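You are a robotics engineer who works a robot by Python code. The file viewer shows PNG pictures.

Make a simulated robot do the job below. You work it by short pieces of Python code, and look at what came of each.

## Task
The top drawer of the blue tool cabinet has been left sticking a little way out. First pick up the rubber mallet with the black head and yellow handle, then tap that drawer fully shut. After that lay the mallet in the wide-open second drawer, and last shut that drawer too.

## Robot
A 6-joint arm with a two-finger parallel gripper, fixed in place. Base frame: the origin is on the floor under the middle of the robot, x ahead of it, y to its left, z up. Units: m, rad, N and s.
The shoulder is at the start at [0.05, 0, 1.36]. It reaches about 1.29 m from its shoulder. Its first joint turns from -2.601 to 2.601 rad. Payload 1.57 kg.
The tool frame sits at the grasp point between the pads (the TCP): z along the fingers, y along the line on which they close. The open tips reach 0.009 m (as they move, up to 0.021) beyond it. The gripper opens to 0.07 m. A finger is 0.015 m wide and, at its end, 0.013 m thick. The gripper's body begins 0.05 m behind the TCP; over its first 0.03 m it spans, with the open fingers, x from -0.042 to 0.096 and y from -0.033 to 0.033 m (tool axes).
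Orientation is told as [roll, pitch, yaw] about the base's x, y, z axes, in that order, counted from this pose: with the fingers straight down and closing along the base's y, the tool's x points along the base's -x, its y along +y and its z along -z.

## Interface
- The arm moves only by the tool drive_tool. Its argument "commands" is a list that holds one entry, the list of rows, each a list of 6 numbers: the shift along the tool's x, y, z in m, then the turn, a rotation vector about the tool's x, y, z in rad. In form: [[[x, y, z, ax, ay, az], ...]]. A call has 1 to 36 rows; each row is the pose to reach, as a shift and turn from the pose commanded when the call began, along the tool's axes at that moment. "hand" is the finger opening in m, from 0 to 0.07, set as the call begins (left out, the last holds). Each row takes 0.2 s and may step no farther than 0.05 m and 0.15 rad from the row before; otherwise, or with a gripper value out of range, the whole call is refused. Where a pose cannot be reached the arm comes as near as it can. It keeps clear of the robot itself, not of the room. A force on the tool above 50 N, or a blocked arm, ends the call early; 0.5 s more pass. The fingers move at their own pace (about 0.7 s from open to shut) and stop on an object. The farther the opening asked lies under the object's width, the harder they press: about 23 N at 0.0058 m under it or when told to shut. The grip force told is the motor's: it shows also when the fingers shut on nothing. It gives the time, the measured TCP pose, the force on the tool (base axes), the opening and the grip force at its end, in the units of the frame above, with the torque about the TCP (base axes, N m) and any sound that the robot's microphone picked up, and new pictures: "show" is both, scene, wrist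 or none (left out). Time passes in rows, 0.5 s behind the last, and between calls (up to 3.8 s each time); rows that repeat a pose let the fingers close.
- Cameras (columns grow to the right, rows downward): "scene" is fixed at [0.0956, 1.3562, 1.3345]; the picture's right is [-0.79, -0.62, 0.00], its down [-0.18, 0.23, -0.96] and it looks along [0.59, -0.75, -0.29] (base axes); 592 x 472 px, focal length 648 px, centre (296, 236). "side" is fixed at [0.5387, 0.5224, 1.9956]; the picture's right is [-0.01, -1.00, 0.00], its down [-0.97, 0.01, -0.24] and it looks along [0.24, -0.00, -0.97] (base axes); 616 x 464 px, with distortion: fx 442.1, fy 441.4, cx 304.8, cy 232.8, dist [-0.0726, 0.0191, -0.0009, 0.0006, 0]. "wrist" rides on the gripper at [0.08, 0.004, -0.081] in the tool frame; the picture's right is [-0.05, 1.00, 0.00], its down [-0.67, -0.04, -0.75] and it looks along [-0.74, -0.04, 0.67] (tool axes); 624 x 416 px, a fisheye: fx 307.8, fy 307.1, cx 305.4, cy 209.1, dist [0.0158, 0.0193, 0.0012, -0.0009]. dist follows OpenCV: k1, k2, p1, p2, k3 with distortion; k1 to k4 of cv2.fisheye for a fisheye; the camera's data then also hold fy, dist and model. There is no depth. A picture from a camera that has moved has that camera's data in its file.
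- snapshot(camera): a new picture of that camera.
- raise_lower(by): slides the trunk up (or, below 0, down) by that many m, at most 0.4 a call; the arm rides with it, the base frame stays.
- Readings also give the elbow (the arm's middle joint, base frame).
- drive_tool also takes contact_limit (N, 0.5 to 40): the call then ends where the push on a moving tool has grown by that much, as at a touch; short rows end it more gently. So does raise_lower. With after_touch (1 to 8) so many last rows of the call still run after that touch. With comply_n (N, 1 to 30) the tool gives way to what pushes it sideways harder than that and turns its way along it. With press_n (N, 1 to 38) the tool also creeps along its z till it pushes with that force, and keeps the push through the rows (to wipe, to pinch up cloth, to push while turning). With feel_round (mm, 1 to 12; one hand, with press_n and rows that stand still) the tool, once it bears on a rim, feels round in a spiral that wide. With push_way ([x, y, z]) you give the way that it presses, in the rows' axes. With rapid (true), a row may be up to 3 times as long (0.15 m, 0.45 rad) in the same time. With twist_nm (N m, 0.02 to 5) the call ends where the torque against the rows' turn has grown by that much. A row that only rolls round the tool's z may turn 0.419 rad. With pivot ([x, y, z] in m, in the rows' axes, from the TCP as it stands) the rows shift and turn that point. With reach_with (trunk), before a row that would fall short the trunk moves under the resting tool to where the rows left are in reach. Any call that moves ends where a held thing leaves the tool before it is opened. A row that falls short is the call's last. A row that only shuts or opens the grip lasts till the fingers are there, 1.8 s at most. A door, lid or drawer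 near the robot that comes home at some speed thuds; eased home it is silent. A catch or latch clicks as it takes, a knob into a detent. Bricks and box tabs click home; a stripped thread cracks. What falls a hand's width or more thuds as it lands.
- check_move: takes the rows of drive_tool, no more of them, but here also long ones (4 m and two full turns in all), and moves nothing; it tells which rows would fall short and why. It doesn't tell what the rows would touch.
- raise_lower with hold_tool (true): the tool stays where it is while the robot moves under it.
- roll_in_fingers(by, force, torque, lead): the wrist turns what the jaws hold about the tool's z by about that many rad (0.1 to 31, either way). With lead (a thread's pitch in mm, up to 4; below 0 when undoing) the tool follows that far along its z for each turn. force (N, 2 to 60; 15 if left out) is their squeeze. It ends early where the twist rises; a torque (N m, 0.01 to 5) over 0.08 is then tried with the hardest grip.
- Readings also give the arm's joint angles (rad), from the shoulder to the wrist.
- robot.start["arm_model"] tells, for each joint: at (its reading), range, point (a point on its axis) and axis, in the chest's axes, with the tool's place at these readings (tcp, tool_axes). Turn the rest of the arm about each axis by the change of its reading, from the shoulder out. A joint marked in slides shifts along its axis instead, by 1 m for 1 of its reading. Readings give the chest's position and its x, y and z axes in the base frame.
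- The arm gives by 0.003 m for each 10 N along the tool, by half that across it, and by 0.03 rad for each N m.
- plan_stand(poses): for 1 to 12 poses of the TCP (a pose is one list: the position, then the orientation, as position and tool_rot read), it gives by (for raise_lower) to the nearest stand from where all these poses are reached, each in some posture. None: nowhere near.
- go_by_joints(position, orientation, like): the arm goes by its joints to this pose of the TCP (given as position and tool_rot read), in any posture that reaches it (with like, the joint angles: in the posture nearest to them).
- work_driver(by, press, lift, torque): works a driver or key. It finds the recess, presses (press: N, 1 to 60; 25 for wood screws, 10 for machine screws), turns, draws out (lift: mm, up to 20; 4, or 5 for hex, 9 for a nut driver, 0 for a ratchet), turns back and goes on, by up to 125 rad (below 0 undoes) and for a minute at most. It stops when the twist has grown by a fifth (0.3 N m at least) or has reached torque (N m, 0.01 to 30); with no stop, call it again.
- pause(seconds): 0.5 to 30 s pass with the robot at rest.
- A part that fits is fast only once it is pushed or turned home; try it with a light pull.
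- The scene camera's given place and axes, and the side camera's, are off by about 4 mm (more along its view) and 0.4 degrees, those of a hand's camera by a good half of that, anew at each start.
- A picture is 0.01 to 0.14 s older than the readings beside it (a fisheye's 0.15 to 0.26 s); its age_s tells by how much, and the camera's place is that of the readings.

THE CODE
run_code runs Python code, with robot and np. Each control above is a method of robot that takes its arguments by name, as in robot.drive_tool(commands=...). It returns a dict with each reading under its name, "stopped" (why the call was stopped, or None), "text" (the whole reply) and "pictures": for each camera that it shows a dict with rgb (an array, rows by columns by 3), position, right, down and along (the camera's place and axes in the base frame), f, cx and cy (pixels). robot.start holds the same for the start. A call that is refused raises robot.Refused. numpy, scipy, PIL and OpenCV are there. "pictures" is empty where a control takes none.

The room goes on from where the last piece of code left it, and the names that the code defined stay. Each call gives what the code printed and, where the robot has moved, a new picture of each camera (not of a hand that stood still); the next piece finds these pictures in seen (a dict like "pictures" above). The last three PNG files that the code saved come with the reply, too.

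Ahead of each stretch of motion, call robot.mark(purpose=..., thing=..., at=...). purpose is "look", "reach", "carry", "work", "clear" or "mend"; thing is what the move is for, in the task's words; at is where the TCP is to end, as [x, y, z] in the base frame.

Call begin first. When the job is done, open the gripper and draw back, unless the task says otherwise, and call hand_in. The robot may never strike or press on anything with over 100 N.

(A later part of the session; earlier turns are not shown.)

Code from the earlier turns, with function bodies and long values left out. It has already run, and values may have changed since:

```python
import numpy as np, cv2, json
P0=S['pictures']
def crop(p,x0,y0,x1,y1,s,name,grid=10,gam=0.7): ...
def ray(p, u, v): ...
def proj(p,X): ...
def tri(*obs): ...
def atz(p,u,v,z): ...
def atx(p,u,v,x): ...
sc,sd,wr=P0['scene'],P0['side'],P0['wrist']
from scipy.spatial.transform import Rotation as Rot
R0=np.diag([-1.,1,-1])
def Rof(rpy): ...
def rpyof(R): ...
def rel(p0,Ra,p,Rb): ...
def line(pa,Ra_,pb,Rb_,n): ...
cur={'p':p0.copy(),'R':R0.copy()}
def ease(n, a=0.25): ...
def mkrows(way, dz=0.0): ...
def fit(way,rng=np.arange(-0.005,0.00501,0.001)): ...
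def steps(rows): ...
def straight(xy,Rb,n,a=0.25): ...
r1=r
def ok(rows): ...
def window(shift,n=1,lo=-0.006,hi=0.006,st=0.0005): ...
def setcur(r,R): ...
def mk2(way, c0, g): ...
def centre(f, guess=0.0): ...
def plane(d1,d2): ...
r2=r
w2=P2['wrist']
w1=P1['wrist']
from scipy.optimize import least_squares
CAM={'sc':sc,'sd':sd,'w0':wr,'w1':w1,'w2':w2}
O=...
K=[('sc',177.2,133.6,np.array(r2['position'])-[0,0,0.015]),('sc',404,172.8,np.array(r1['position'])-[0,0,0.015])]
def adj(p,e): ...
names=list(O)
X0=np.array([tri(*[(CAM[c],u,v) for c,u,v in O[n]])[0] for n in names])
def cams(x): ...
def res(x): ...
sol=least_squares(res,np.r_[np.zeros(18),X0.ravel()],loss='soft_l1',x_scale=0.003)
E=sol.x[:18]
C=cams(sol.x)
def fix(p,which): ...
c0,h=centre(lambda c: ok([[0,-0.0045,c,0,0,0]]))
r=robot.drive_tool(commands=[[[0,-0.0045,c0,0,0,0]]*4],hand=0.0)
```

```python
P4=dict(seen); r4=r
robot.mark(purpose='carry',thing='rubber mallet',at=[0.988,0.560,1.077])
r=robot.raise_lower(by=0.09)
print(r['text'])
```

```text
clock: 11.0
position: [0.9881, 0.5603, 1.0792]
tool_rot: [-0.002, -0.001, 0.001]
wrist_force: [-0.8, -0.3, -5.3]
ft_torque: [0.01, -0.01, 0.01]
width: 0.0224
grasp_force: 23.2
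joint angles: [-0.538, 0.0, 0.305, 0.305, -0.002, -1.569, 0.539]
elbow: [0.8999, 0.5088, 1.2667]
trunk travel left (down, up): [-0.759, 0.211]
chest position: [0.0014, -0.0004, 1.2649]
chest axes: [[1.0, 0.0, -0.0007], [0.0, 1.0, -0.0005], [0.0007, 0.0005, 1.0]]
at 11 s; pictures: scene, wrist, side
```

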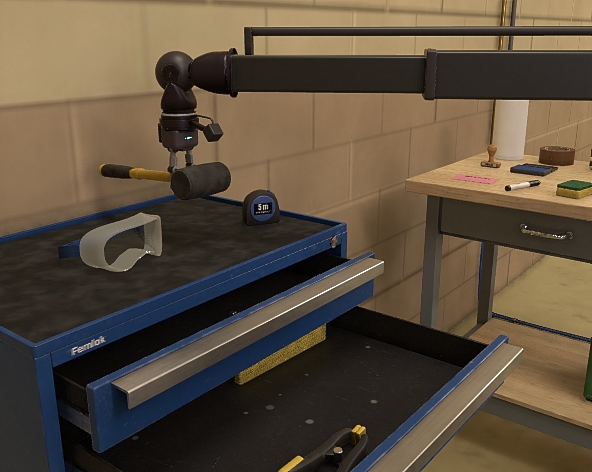

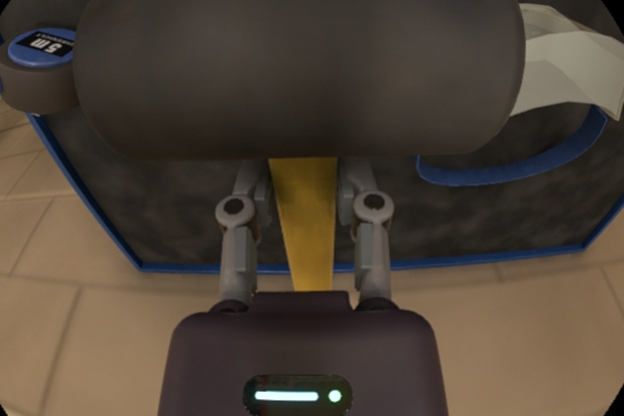

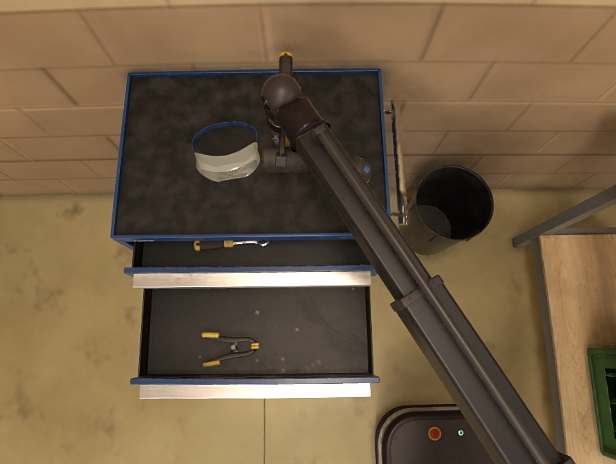

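```python
P5=dict(seen); r5=r
def best(way):
    # find the height offset and slope that keep all rows in the middle of the arm's plane
    c0,h=centre(lambda c: ok(mk2([(cur['p'][:2],cur['R'])],c,np.zeros(2))))
    d=np.array(max((w[0] for w in way),key=lambda q:np.linalg.norm(q-cur['p'][:2])))-cur['p'][:2]
    good=[c for c in np.arange(-0.008,0.0081,0.0005) if ok(mk2(way,c0,c*d/d.dot(d)))]
    print('c0',round(c0,4),round(h,4),'good',np.round(good,4))
    return mk2(way,c0,float(np.mean(good))*d/d.dot(d)) if good else None
setcur(r5,R0)
RT=Rof([0,0,np.radians(93)])
way=straight([0.585,0.68],RT,17,0.22)
rows=best(way); print(steps(rows))
crop(P0['scene'],20,380,140,472,8,'a.png',gam=0.5)
crop(P5['scene'],80,100,260,220,6,'b.png')
```

```text
c0 -0.0001 0.0031 good [-0.0025 -0.002  -0.0015 -0.001  -0.0005  0.      0.0005  0.001 ]
(np.float64(0.031711673365733745), 0.12240972333088036)
at 11 s; pictures: scene, wrist, side, a.png, b.png
```

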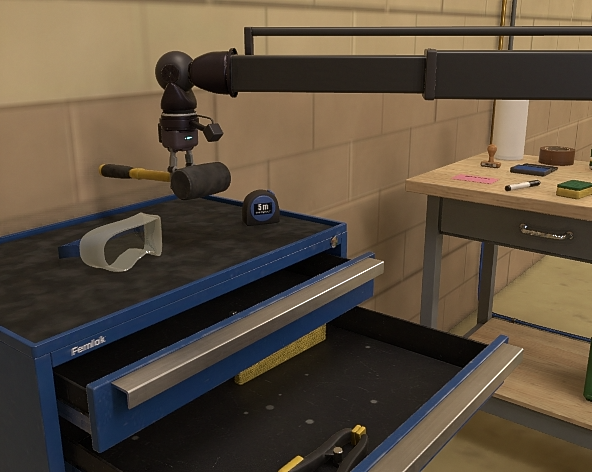

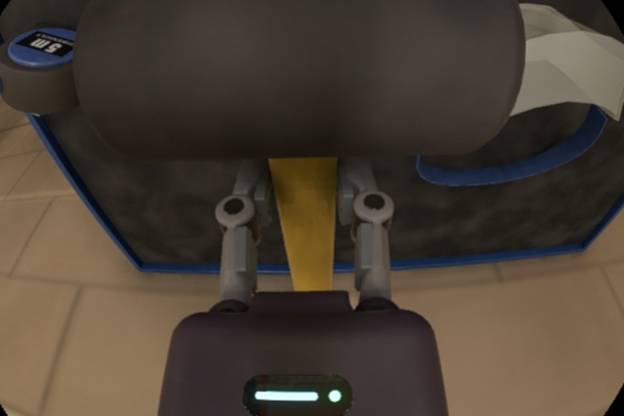

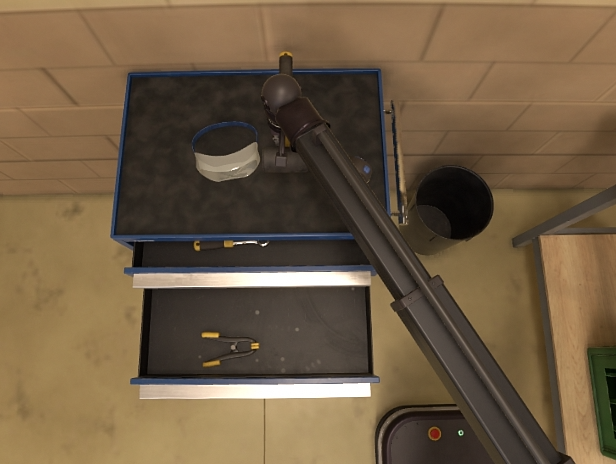

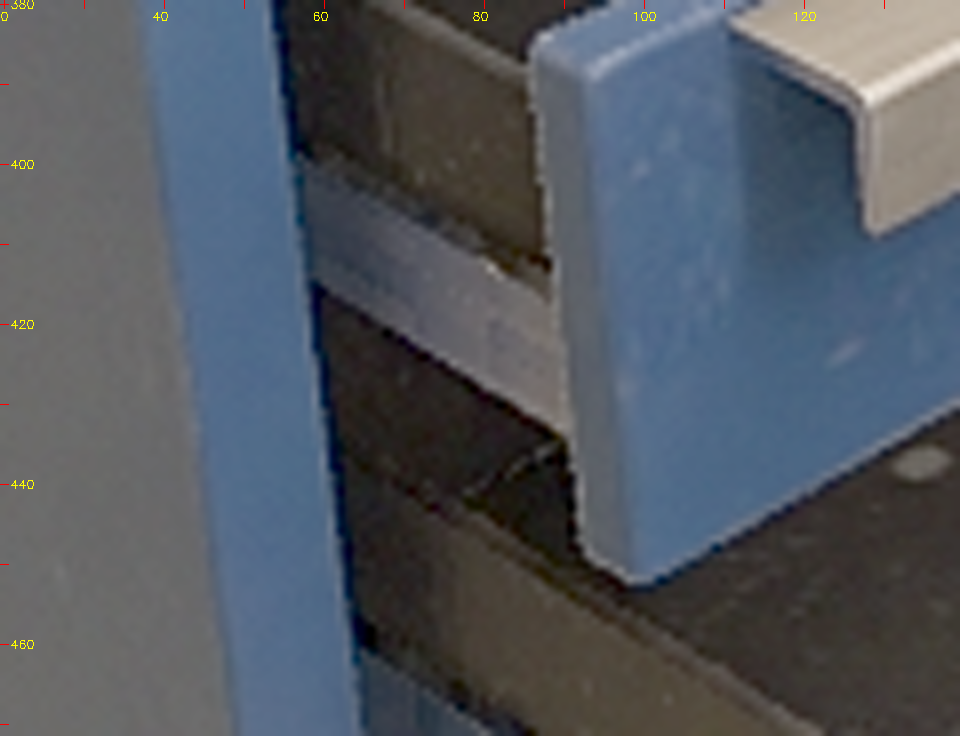

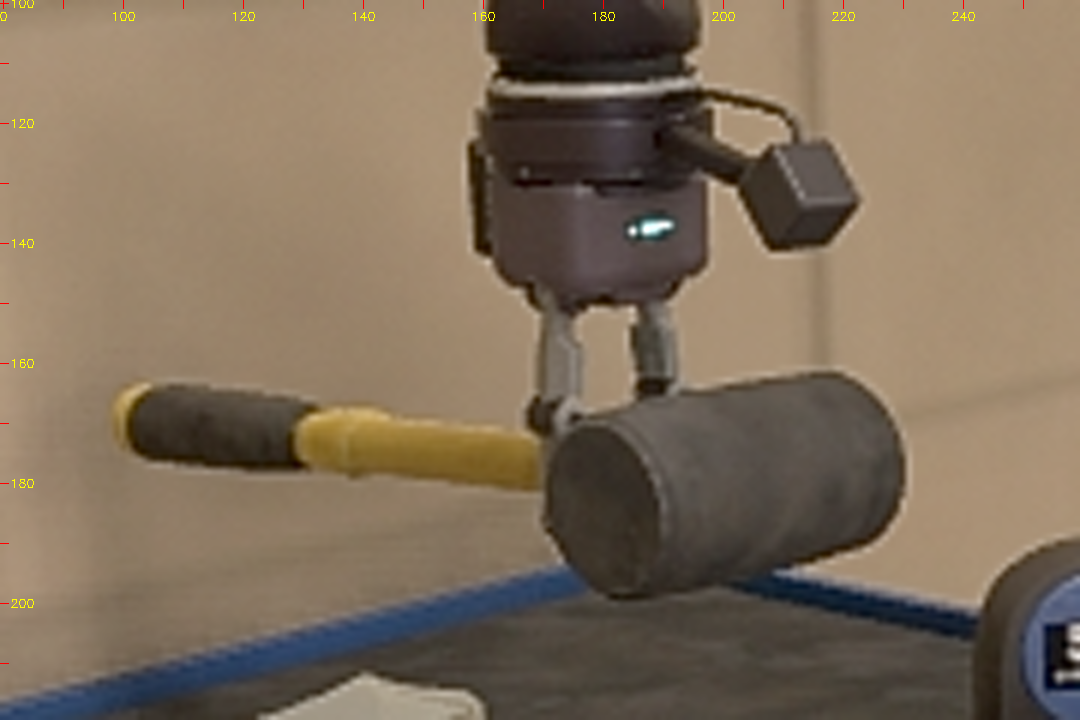

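```python
robot.mark(purpose='carry',thing='rubber mallet',at=[0.585,0.68,1.079])
r=robot.drive_tool(commands=[rows])
print(r['text'])
```

```text
clock: 14.9
position: [0.5837, 0.6802, 1.0788]
tool_rot: [-0.001, -0.001, 1.62]
wrist_force: [-0.8, -0.7, -5.1]
ft_torque: [0.05, 0.0, -0.02]
width: 0.0224
grasp_force: 22.7
joint angles: [-0.904, 0.0, 0.192, 0.192, -0.002, -1.567, -0.716]
elbow: [0.5225, 0.599, 1.2665]
joints allow a turn about the tool's z of: [3.665, -2.269]
trunk travel left (down, up): [-0.759, 0.211]
chest position: [0.0009, -0.0006, 1.2649]
chest axes: [[1.0, 0.0, -0.0003], [0.0, 1.0, -0.0003], [0.0003, 0.0003, 1.0]]
at 15 s; pictures: scene, wrist, side
```

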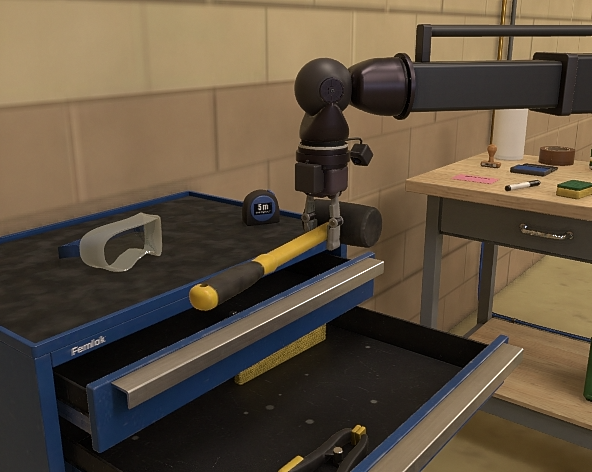

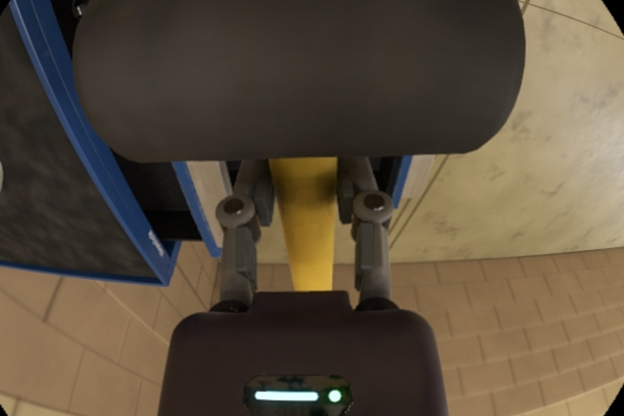

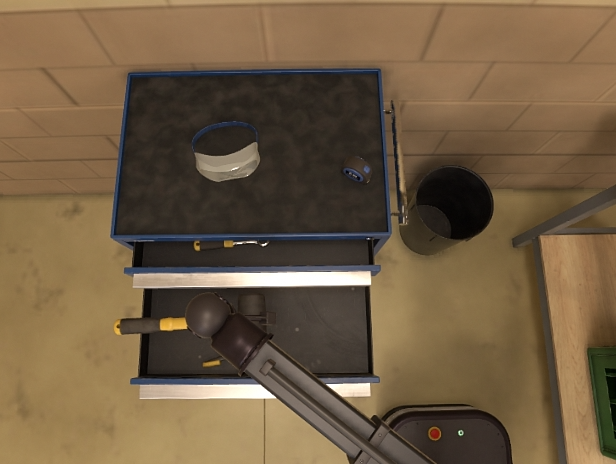

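```python
P6=dict(seen); r6=r
robot.mark(purpose='carry',thing='rubber mallet',at=[0.584,0.68,0.913])
r=robot.raise_lower(by=-0.166)
print(r['text'])
```

```text
clock: 17.1
position: [0.5835, 0.6801, 0.9111]
tool_rot: [-0.001, -0.001, 1.62]
wrist_force: [0.3, -0.4, -4.9]
ft_torque: [0.02, 0.01, 0.02]
width: 0.0224
grasp_force: 23.6
joint angles: [-0.906, 0.0, 0.192, 0.192, 0.0, -1.567, -0.716]
elbow: [0.5222, 0.6033, 1.099]
trunk travel left (down, up): [-0.593, 0.377]
chest position: [0.0005, -0.0002, 1.0976]
chest axes: [[1.0, 0.0, -0.0003], [0.0, 1.0, -0.0005], [0.0003, 0.0005, 1.0]]
at 17 s; pictures: scene, wrist, side
```

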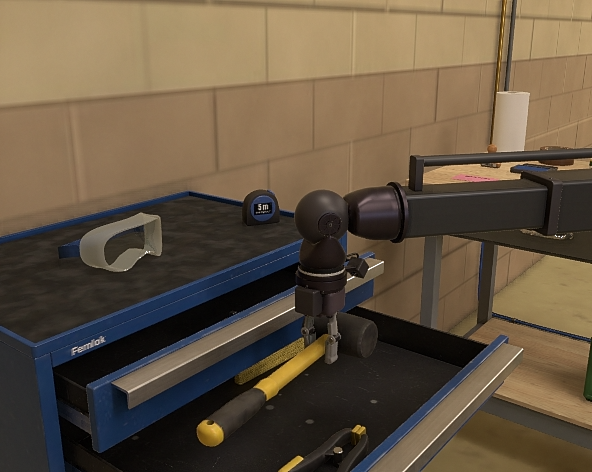

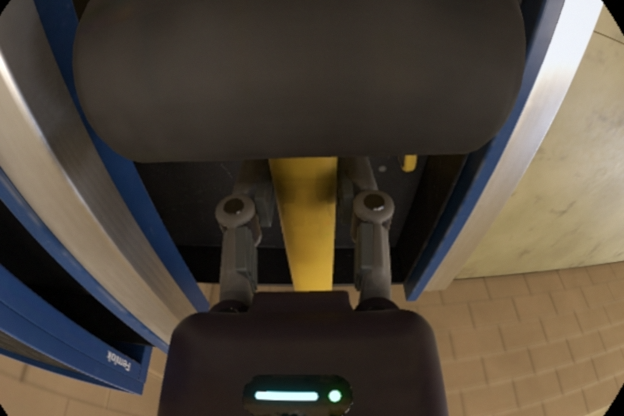

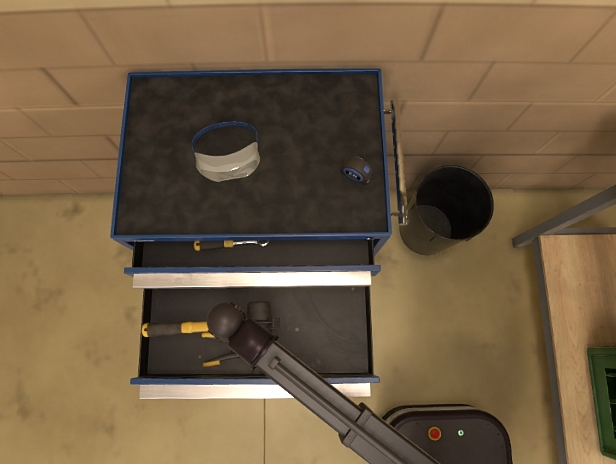

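```python
P7=dict(seen); r7=r
crop(P7['wrist'],0,0,260,400,3,'a.png')
crop(P7['side'],120,225,390,345,5,'b.png')
s7=fix(P7['side'],'side'); w7=fix(P7['wrist'],'wrist')
print('head far face',atz(s7,259,301.5,0.94),atz(s7,259,302,0.913))
print('lip',atz(s7,259,286,0.926))
for u,v in ((0,58),(20,105),(50,165)): print(atz(w7,u,v,0.926))
setcur(r7,Rof([0,0,1.62]))
c0,g=plane([0.12,0.0],[0.0,-0.2])
```

```text
head far face [0.6348 0.6267 0.94  ] [0.6361 0.6294 0.913 ]
lip [0.6737 0.6285 0.926 ]
[0.6721 0.6128 0.926 ]
[0.6736 0.6291 0.926 ]
[0.676  0.6542 0.926 ]
 d [0.12 0.  ] c 0.0009 +- 0.0025
 d [ 0.  -0.2] c 0.0004 +- 0.0025
c0 -0.0001 +- 0.0031 g [ 0.0073 -0.0022]
at 17 s; pictures: scene, wrist, side, a.png, b.png
```

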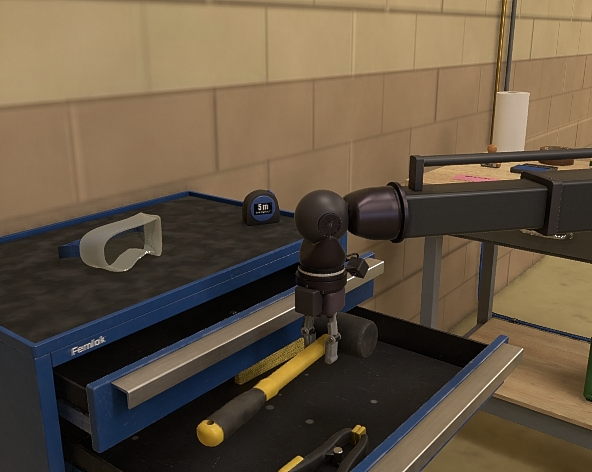

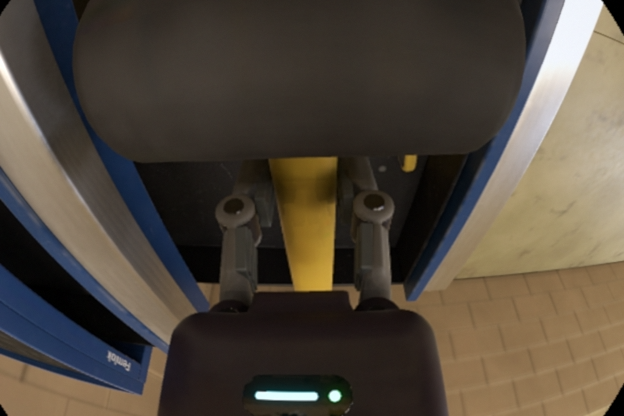

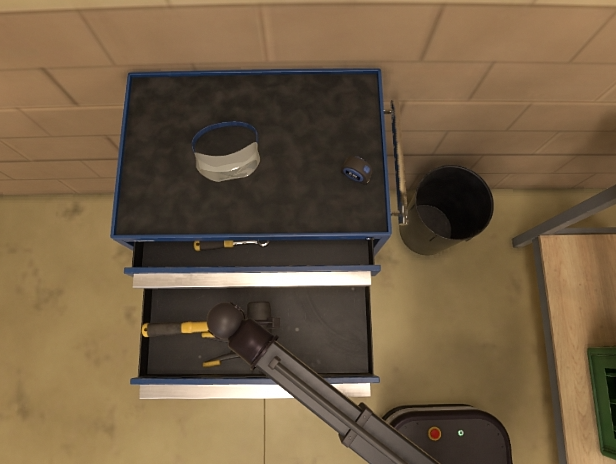

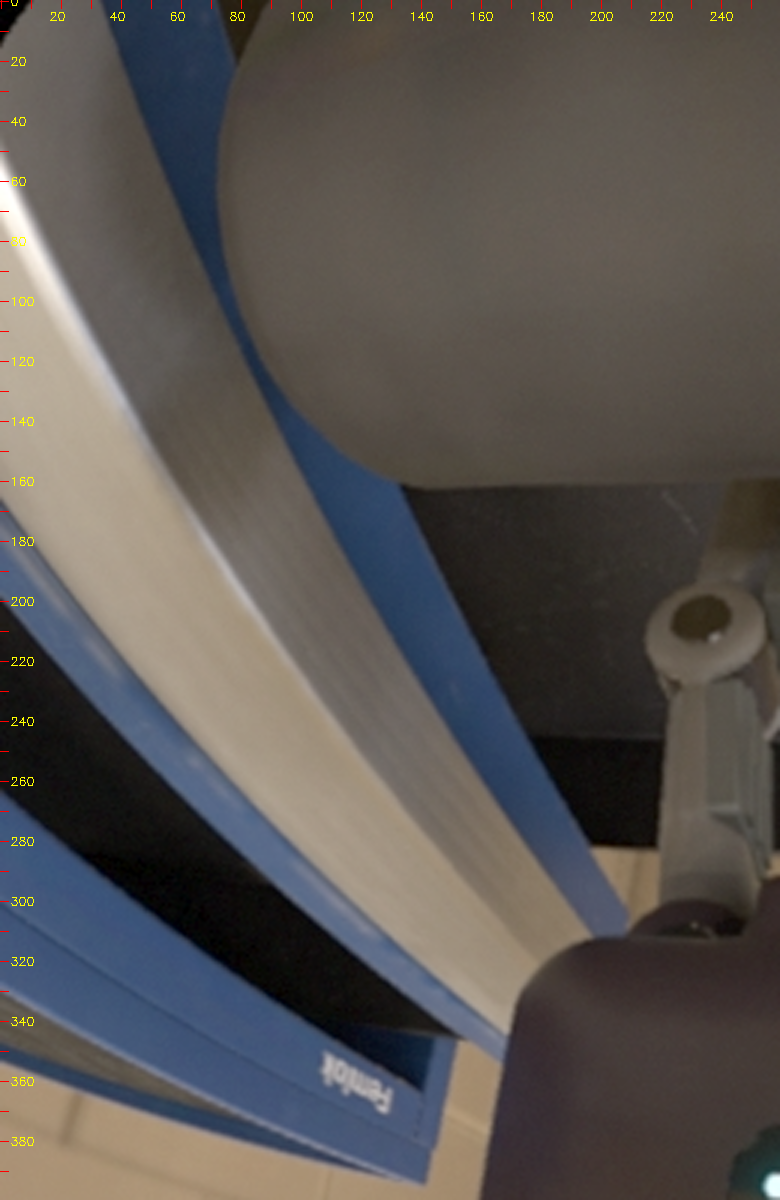

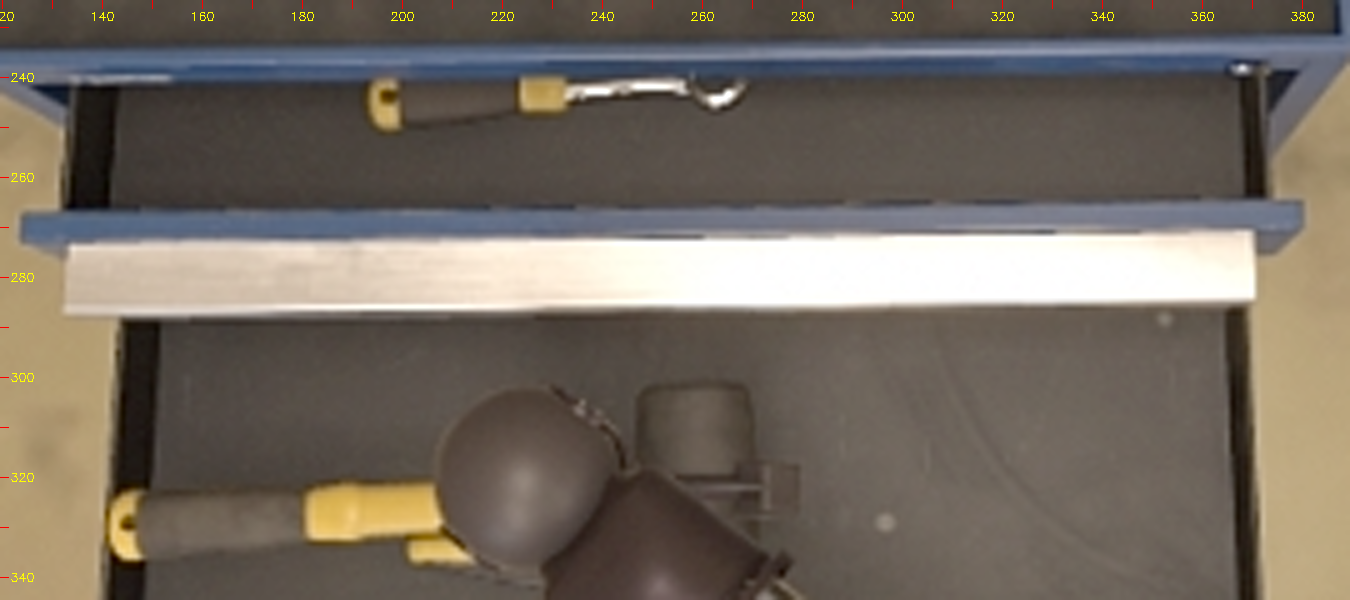

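```python
def xrows(xs,c0,g): return mk2([(cur['p'][:2]+[x,0],cur['R']) for x in xs],c0,g)
rows=xrows([0.014,0.054,0.060,0.024],c0,g); print(ok(rows))
robot.mark(purpose='work',thing='top drawer',at=[0.643,0.68,0.911])
r=robot.drive_tool(commands=[rows])
print(r['text'])
```

```text
True
clock: 18.7
position: [0.6096, 0.6799, 0.9115]
tool_rot: [-0.001, -0.001, 1.62]
wrist_force: [-0.1, 0.1, -4.9]
ft_torque: [0.07, 0.04, 0.01]
width: 0.023
grasp_force: 22.3
joint angles: [-0.883, 0.0, 0.199, 0.199, -0.002, -1.567, -0.738]
elbow: [0.5447, 0.6027, 1.0981]
joints allow a turn about the tool's z of: [3.665, -2.269]
trunk travel left (down, up): [-0.593, 0.377]
chest position: [0.001, -0.0003, 1.0992]
chest axes: [[1.0, 0.0, -0.0003], [0.0, 1.0, -0.0004], [0.0003, 0.0004, 1.0]]
at 19 s; pictures: scene, wrist, side
```

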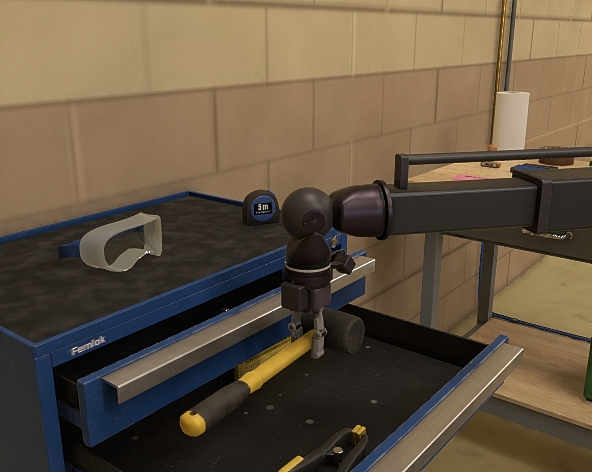

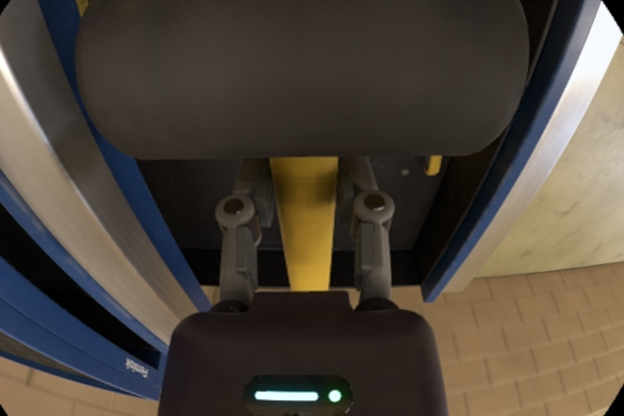

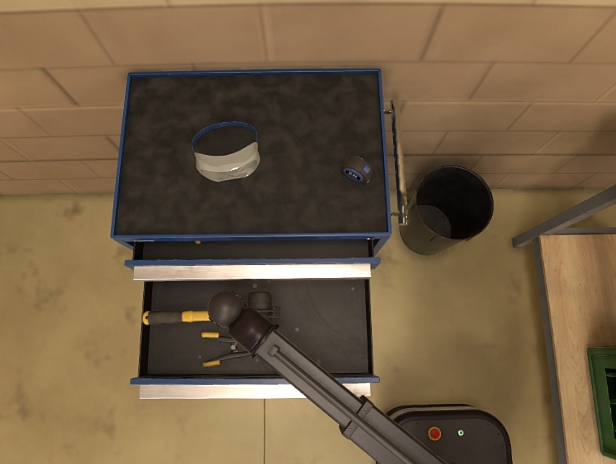

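```python
P8=dict(seen); r8=r
def lipx(P,cols=(150,175,300,345),rng=(235,300),z=0.926):
    p=fix(P['side'],'side'); im=P['side']['rgb'].astype(float).mean(2); out=[]
    for u in cols:
        prof=im[rng[0]:rng[1],u-3:u+4].mean(1); i=np.where(prof>170)[0]
        if len(i)==0: continue
        j=i[-1]; hi=prof[j-3:j].mean(); lo=prof[j+3:j+5].mean(); t=(hi+lo)/2
        k=j-2
        while prof[k+1]>t: k+=1
        v=rng[0]+k+(prof[k]-t)/(prof[k]-prof[k+1]); out.append(atz(p,u,v,z)[0])
    return np.round(out,4)
def shaft(P,r,Rt):
    p=fix(P['wrist'],'wrist'); im=P['wrist']['rgb'].astype(float); pts=[]
    Rm=Rof(r['tool_rot'])
    for v in (165,200,240,285):
        row=im[v-1:v+2,255:355].mean(0); y=(row[:,0]-row[:,2])/(row.sum(1)+1); i=np.where(y>0.25)[0]+255
        e=[Rm.T@(atz(p,u,v,r['position'][2]+0.002)-r['position']) for u in (i[0]-.5,i[-1]+.5)]
        pts.append((e[0]+e[1])/2)
    pts=np.array(pts); k=np.polyfit(pts[:,0],pts[:,1],1)
    return 'shaft angle deg',round(np.degrees(k[0]),2),'offset',round(k[1],4)
print(lipx(P7),lipx(P8)); print(shaft(P7,r7,0),shaft(P8,r8,0))
crop(P8['side'],120,225,390,345,5,'b.png')
```

```text
[0.6708 0.6716 0.6739 0.6738] [0.6889 0.6893 0.6929 0.6926]
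('shaft angle deg', np.float64(-0.54), 'offset', np.float64(-0.0012)) ('shaft angle deg', np.float64(0.89), 'offset', np.float64(0.0005))
at 19 s; pictures: b.png
```

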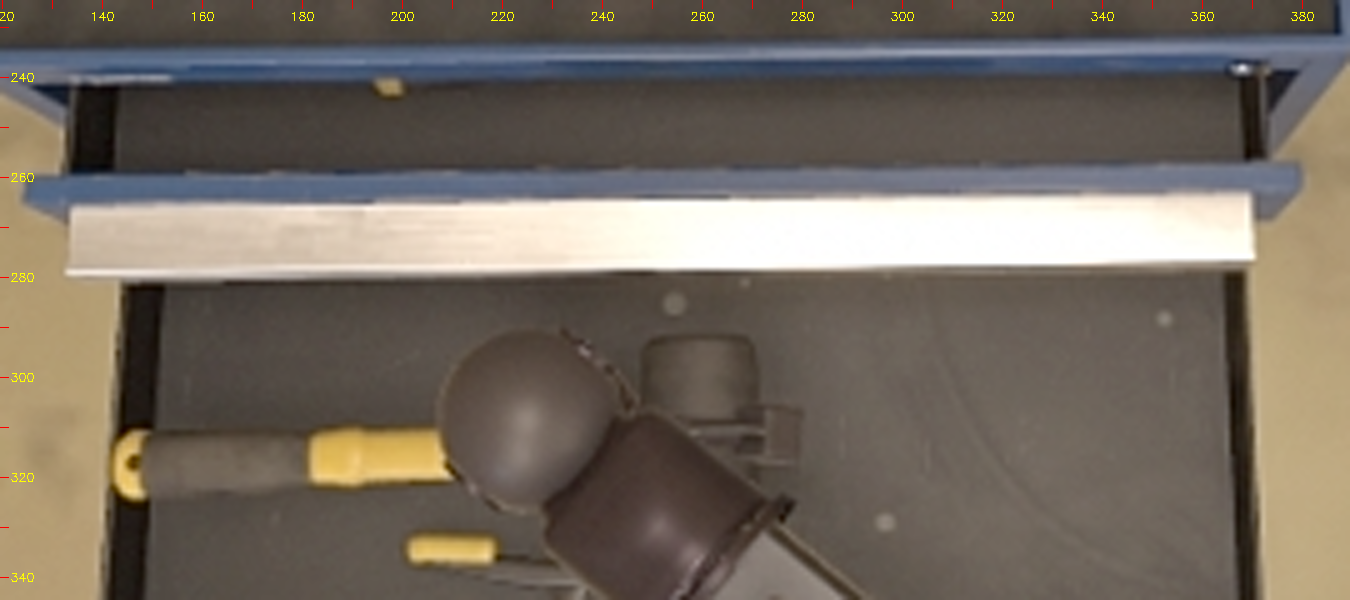

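```python
setcur(r8,Rof([0,0,1.62]))
c0,h=centre(lambda c: ok(mk2([(cur['p'][:2],cur['R'])],c,np.zeros(2))))
rows=xrows([0.012,0.051,0.057,0.022,0.033,0.072,0.078,0.043],c0,g); print(c0,ok(rows))
robot.mark(purpose='work',thing='top drawer',at=[0.686,0.68,0.911])
r=robot.drive_tool(commands=[rows])
print(r['text'])
```

```text
0.00109375 True
clock: 20.8
position: [0.6528, 0.679, 0.9113]
tool_rot: [-0.003, -0.001, 1.62]
wrist_force: [-0.4, -0.4, -4.9]
ft_torque: [0.06, -0.01, 0.0]
width: 0.023
grasp_force: 23.0
joint angles: [-0.846, 0.0, 0.213, 0.213, -0.002, -1.567, -0.775]
elbow: [0.5844, 0.6008, 1.0998]
joints allow a turn about the tool's z of: [3.665, -2.094]
trunk travel left (down, up): [-0.593, 0.377]
chest position: [0.0013, -0.0004, 1.0992]
chest axes: [[1.0, 0.0, -0.0006], [0.0, 1.0, -0.0003], [0.0006, 0.0003, 1.0]]
at 21 s; pictures: scene, wrist, side
```

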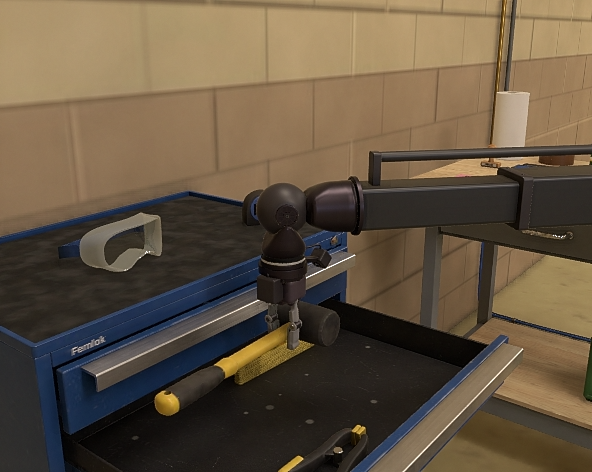

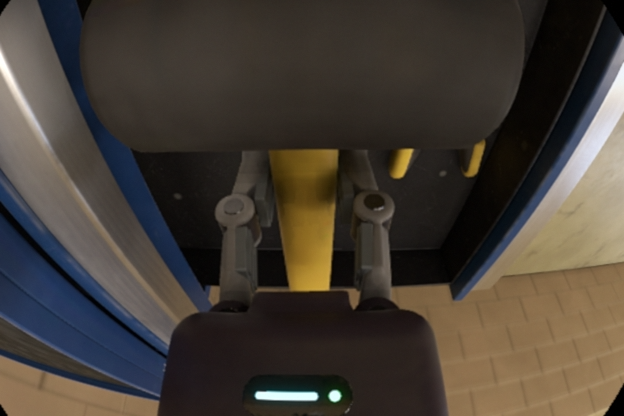

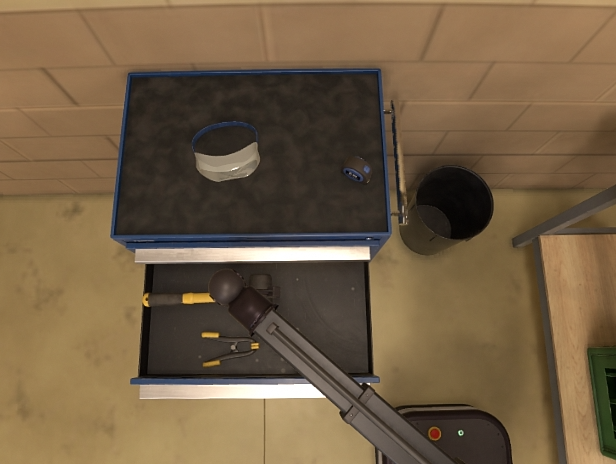

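```python
P9=dict(seen); r9=r
print(lipx(P9,rng=(235,280))); print(shaft(P9,r9,0))
crop(P9['side'],105,222,395,322,5,'a.png')
crop(P9['scene'],20,280,350,460,4,'b.png')
for P,rr,e in ((P7,r7,(209,433)),(P8,r8,(192,423)),(P9,r9,(166,404))):
    pass
crop(P7['scene'],180,290,400,460,5,'c.png')
```

```text
[0.7321 0.7335 0.7365 0.737 ]
('shaft angle deg', np.float64(1.94), 'offset', np.float64(0.0001))
at 21 s; pictures: a.png, b.png, c.png
```

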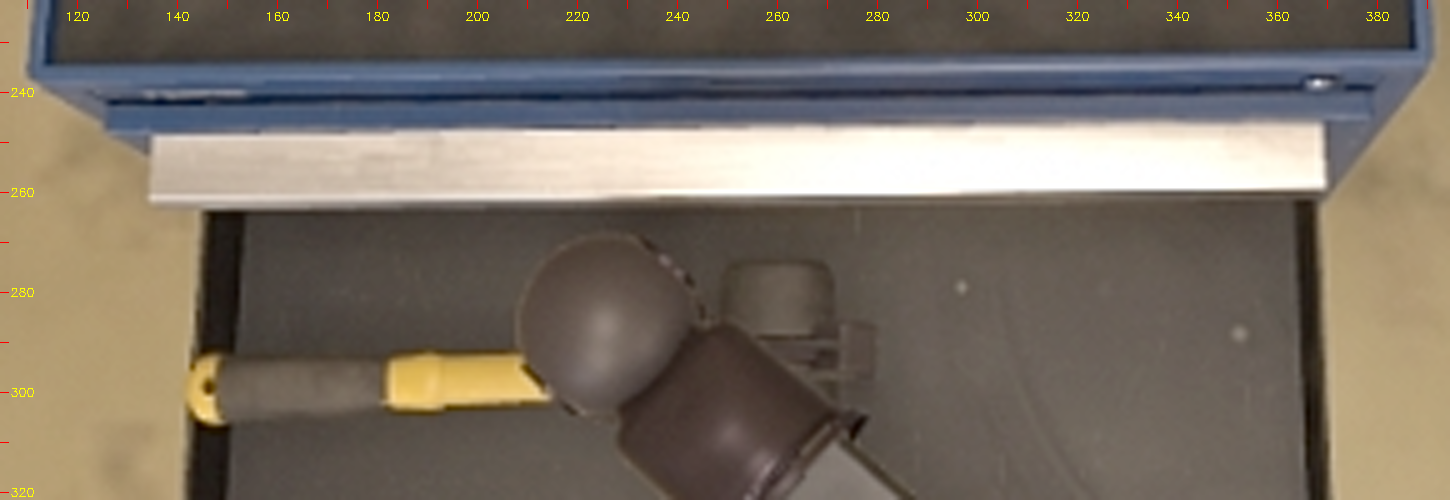

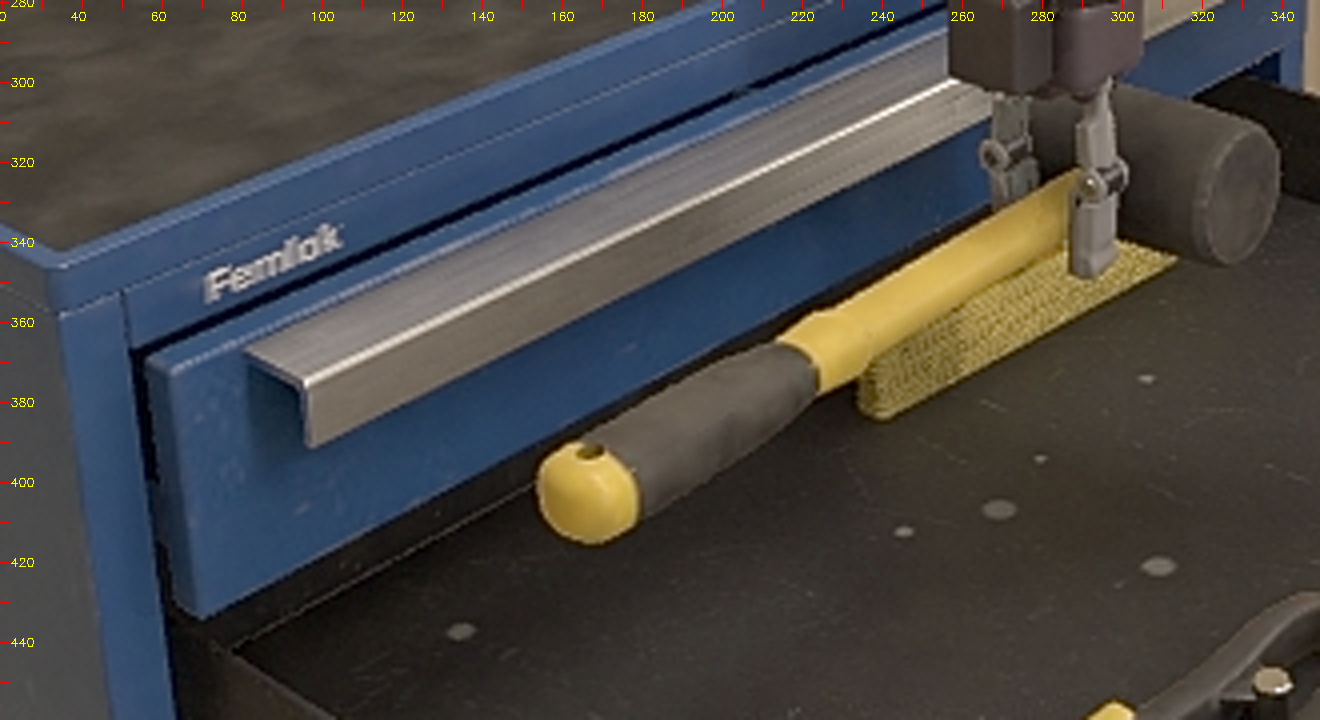

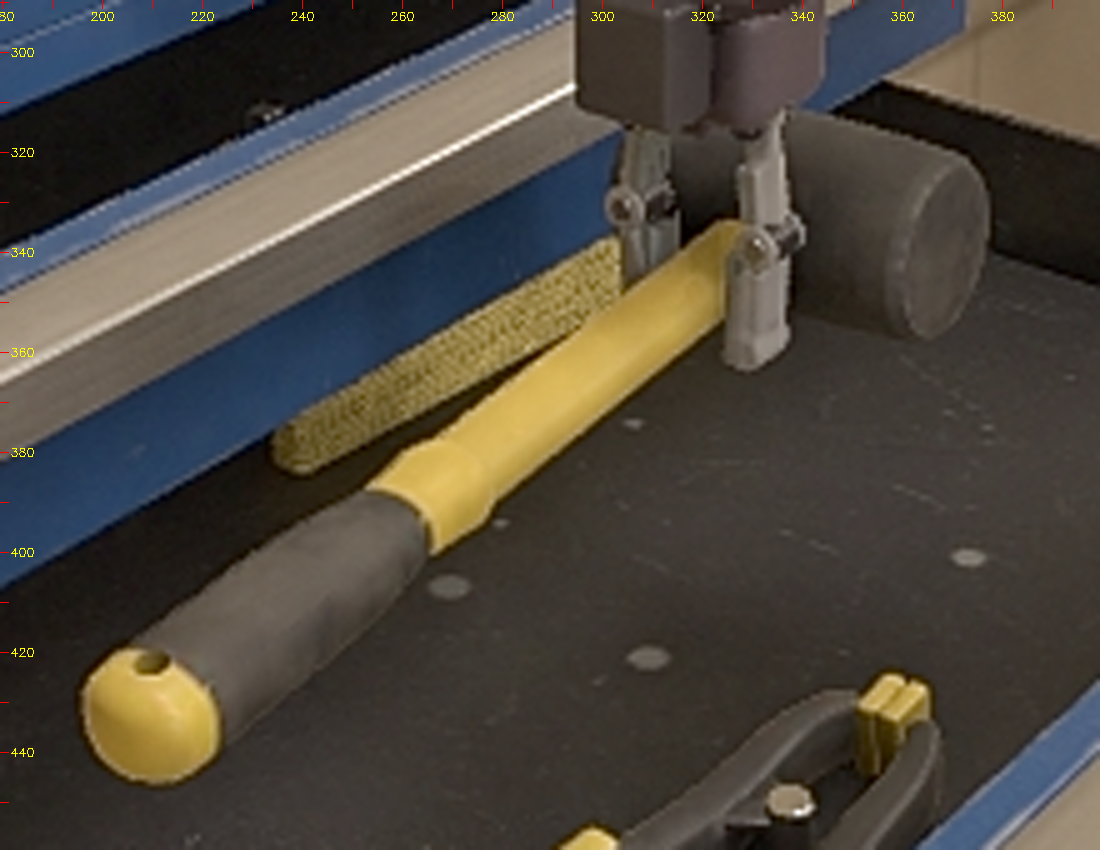

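```python
setcur(r9,Rof([0,0,1.62]))
c0,h=centre(lambda c: ok(mk2([(cur['p'][:2],cur['R'])],c,np.zeros(2))))
rows=xrows([0.012,0.051,0.058,0.018],c0,g); print(c0,ok(rows))
robot.mark(purpose='work',thing='top drawer',at=[0.709,0.68,0.911])
r=robot.drive_tool(commands=[rows])
print(r['text'])
```

```text
-0.0001093750000000001 True
clock: 22.1
position: [0.6688, 0.6807, 0.9129]
tool_rot: [-0.001, -0.001, 1.621]
wrist_force: [1.1, 0.7, -5.1]
ft_torque: [0.04, 0.03, -0.01]
width: 0.0225
grasp_force: 23.0
joint angles: [-0.833, 0.0, 0.22, 0.22, 0.0, -1.569, -0.791]
elbow: [0.6043, 0.6064, 1.0988]
joints allow a turn about the tool's z of: [3.665, -2.094]
trunk travel left (down, up): [-0.593, 0.377]
chest position: [0.0013, -0.0004, 1.0996]
chest axes: [[1.0, 0.0, -0.0005], [0.0, 1.0, -0.0003], [0.0005, 0.0003, 1.0]]
heard: click
at 22 s; pictures: scene, wrist, side
```

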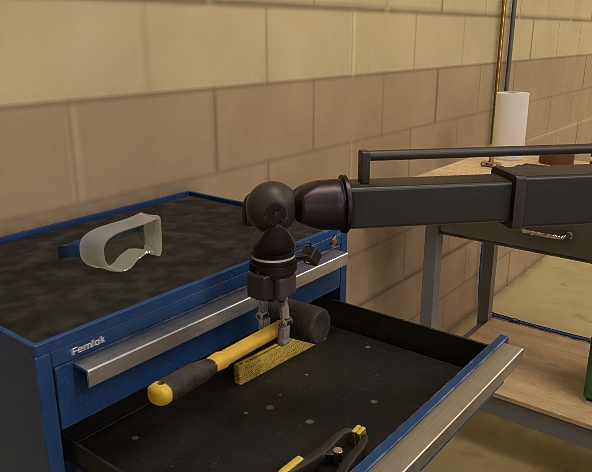

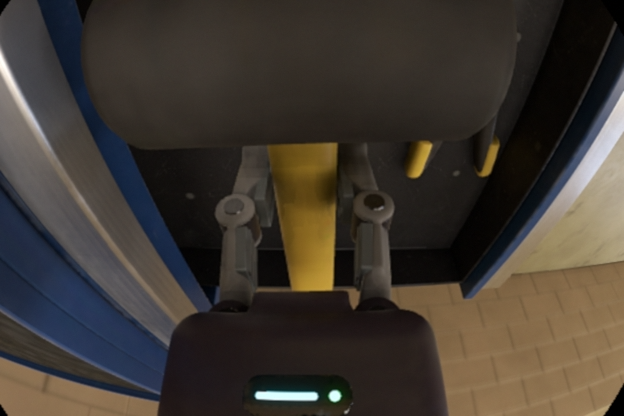

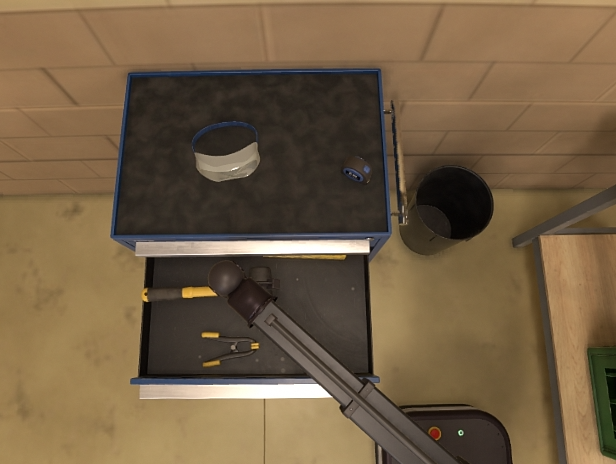

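```python
P10=dict(seen); r10=r
print(lipx(P10,cols=(150,175,200,230),rng=(235,270))); print(shaft(P10,r10,0))
crop(P10['side'],105,222,395,402,4,'a.png')
crop(P10['scene'],20,220,370,472,3,'b.png')
crop(P10['scene'],20,330,140,450,8,'c.png')
sA=fix(P10['scene'],'scene'); sB=fix(P10['side'],'side')
print('floor',[atz(sB,u,v,0.757) for u,v in ((147,372),(367,371),(153,270),(363,262))])
print('clamp',[atz(sB,u,v,0.775) for u,v in ((201,331),(219,331),(258.5,343),(202,366))])
print('rule',[atz(sB,u,v,0.78) for u,v in ((345,259),(270,256))])
```

```text
[0.7496 0.7513 0.7524 0.7542]
('shaft angle deg', np.float64(0.92), 'offset', np.float64(0.0008))
floor [array([0.462 , 0.9487, 0.757 ]), array([0.4608, 0.3507, 0.757 ]), array([0.7438, 0.9501, 0.757 ]), array([0.7614, 0.3495, 0.757 ])]
clamp [array([0.5714, 0.8004, 0.775 ]), array([0.5712, 0.7511, 0.775 ]), array([0.5386, 0.6432, 0.775 ]), array([0.4789, 0.7942, 0.775 ])]
rule [array([0.7663, 0.4029, 0.78  ]), array([0.7771, 0.6132, 0.78  ])]
at 22 s; pictures: a.png, b.png, c.png
```

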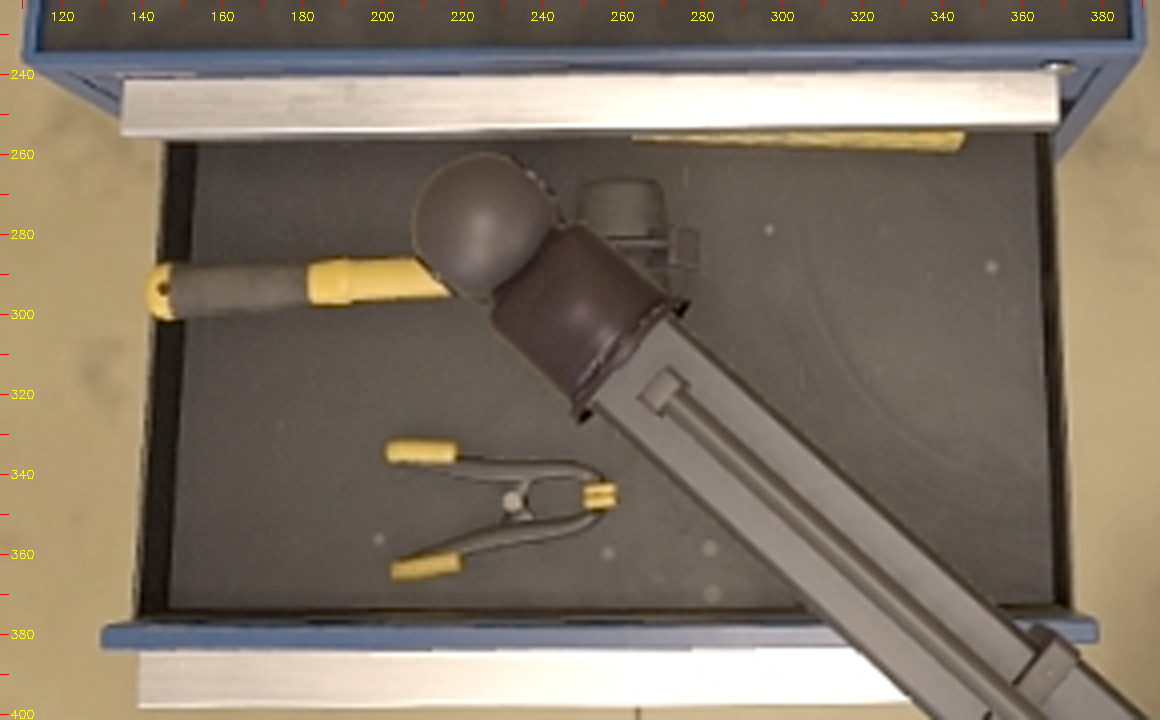

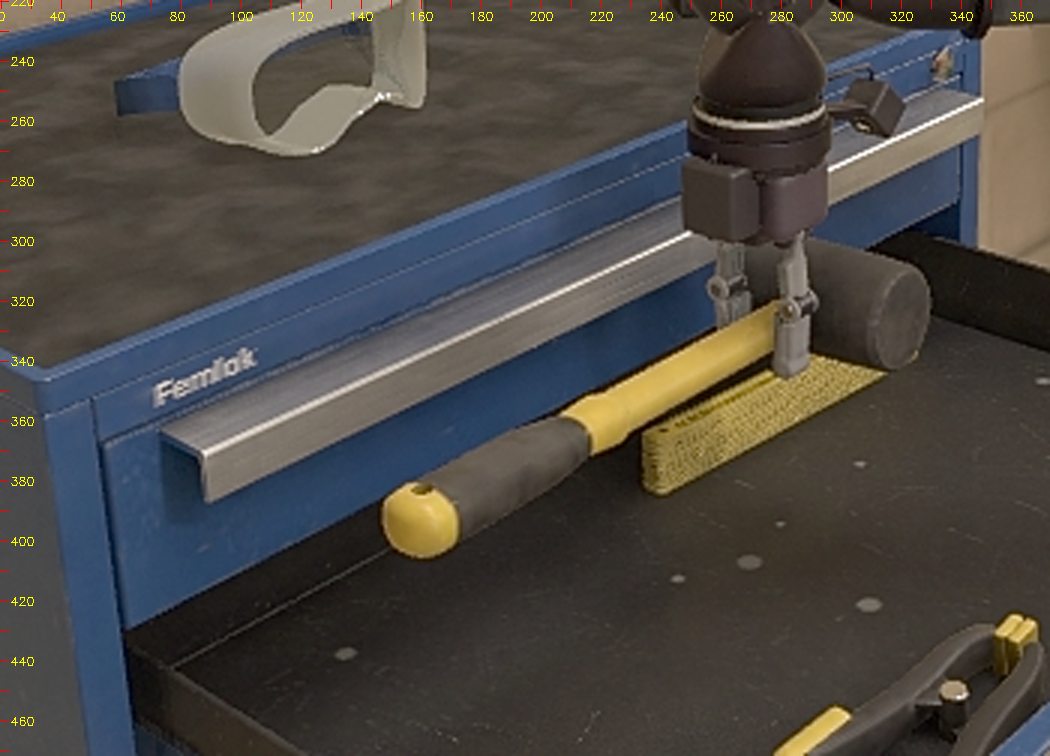

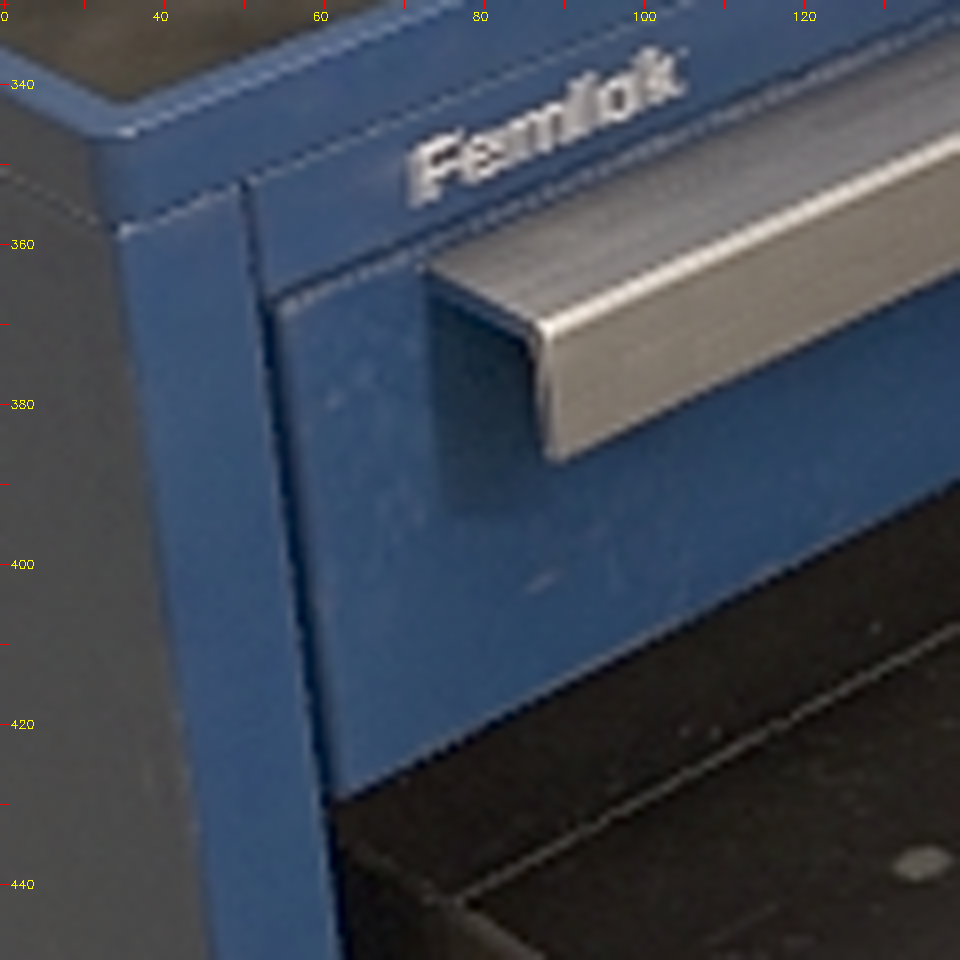

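```python
print('d1 corner',atz(sA,54.8,368.5,0.9295), 'proj closed',proj(sA,[[0.791,0.9653,0.9295],[0.785,0.9653,0.9295]]))
print('hole now',tri((sA,160.5,382.7),(sB,145.3,294)))
s7a=fix(P7['scene'],'scene'); print('hole before',tri((s7a,209.8,422),(s7,145.2,329)),r7['position'])
print('end',atz(sB,140.7,294.5,0.925))
print('head near face',atx(sA,321.5,325.5,r10['position'][0]-0.048),'before',atx(s7a,369,338.5,r7['position'][0]-0.048))
print('head far',atz(sB,259.5,266.3,0.93))
```

```text
d1 corner [0.7862 0.9672 0.9295] proj closed [[ 53.92941992 366.77796956]
 [ 56.63177329 368.22481674]]
hole now (array([0.6561, 0.9065, 0.9282]), [0.0006, 0.0006])
hole before (array([0.5725, 0.9077, 0.9083]), [0.0002, 0.0002]) [0.5835, 0.6801, 0.9111]
end [0.6548 0.9186 0.925 ]
head near face [0.6208 0.6255 0.9106] before [0.5355 0.6278 0.9159]
head far [0.7217 0.6275 0.93  ]
at 22 s; pictures: none, as the robot has not moved
```

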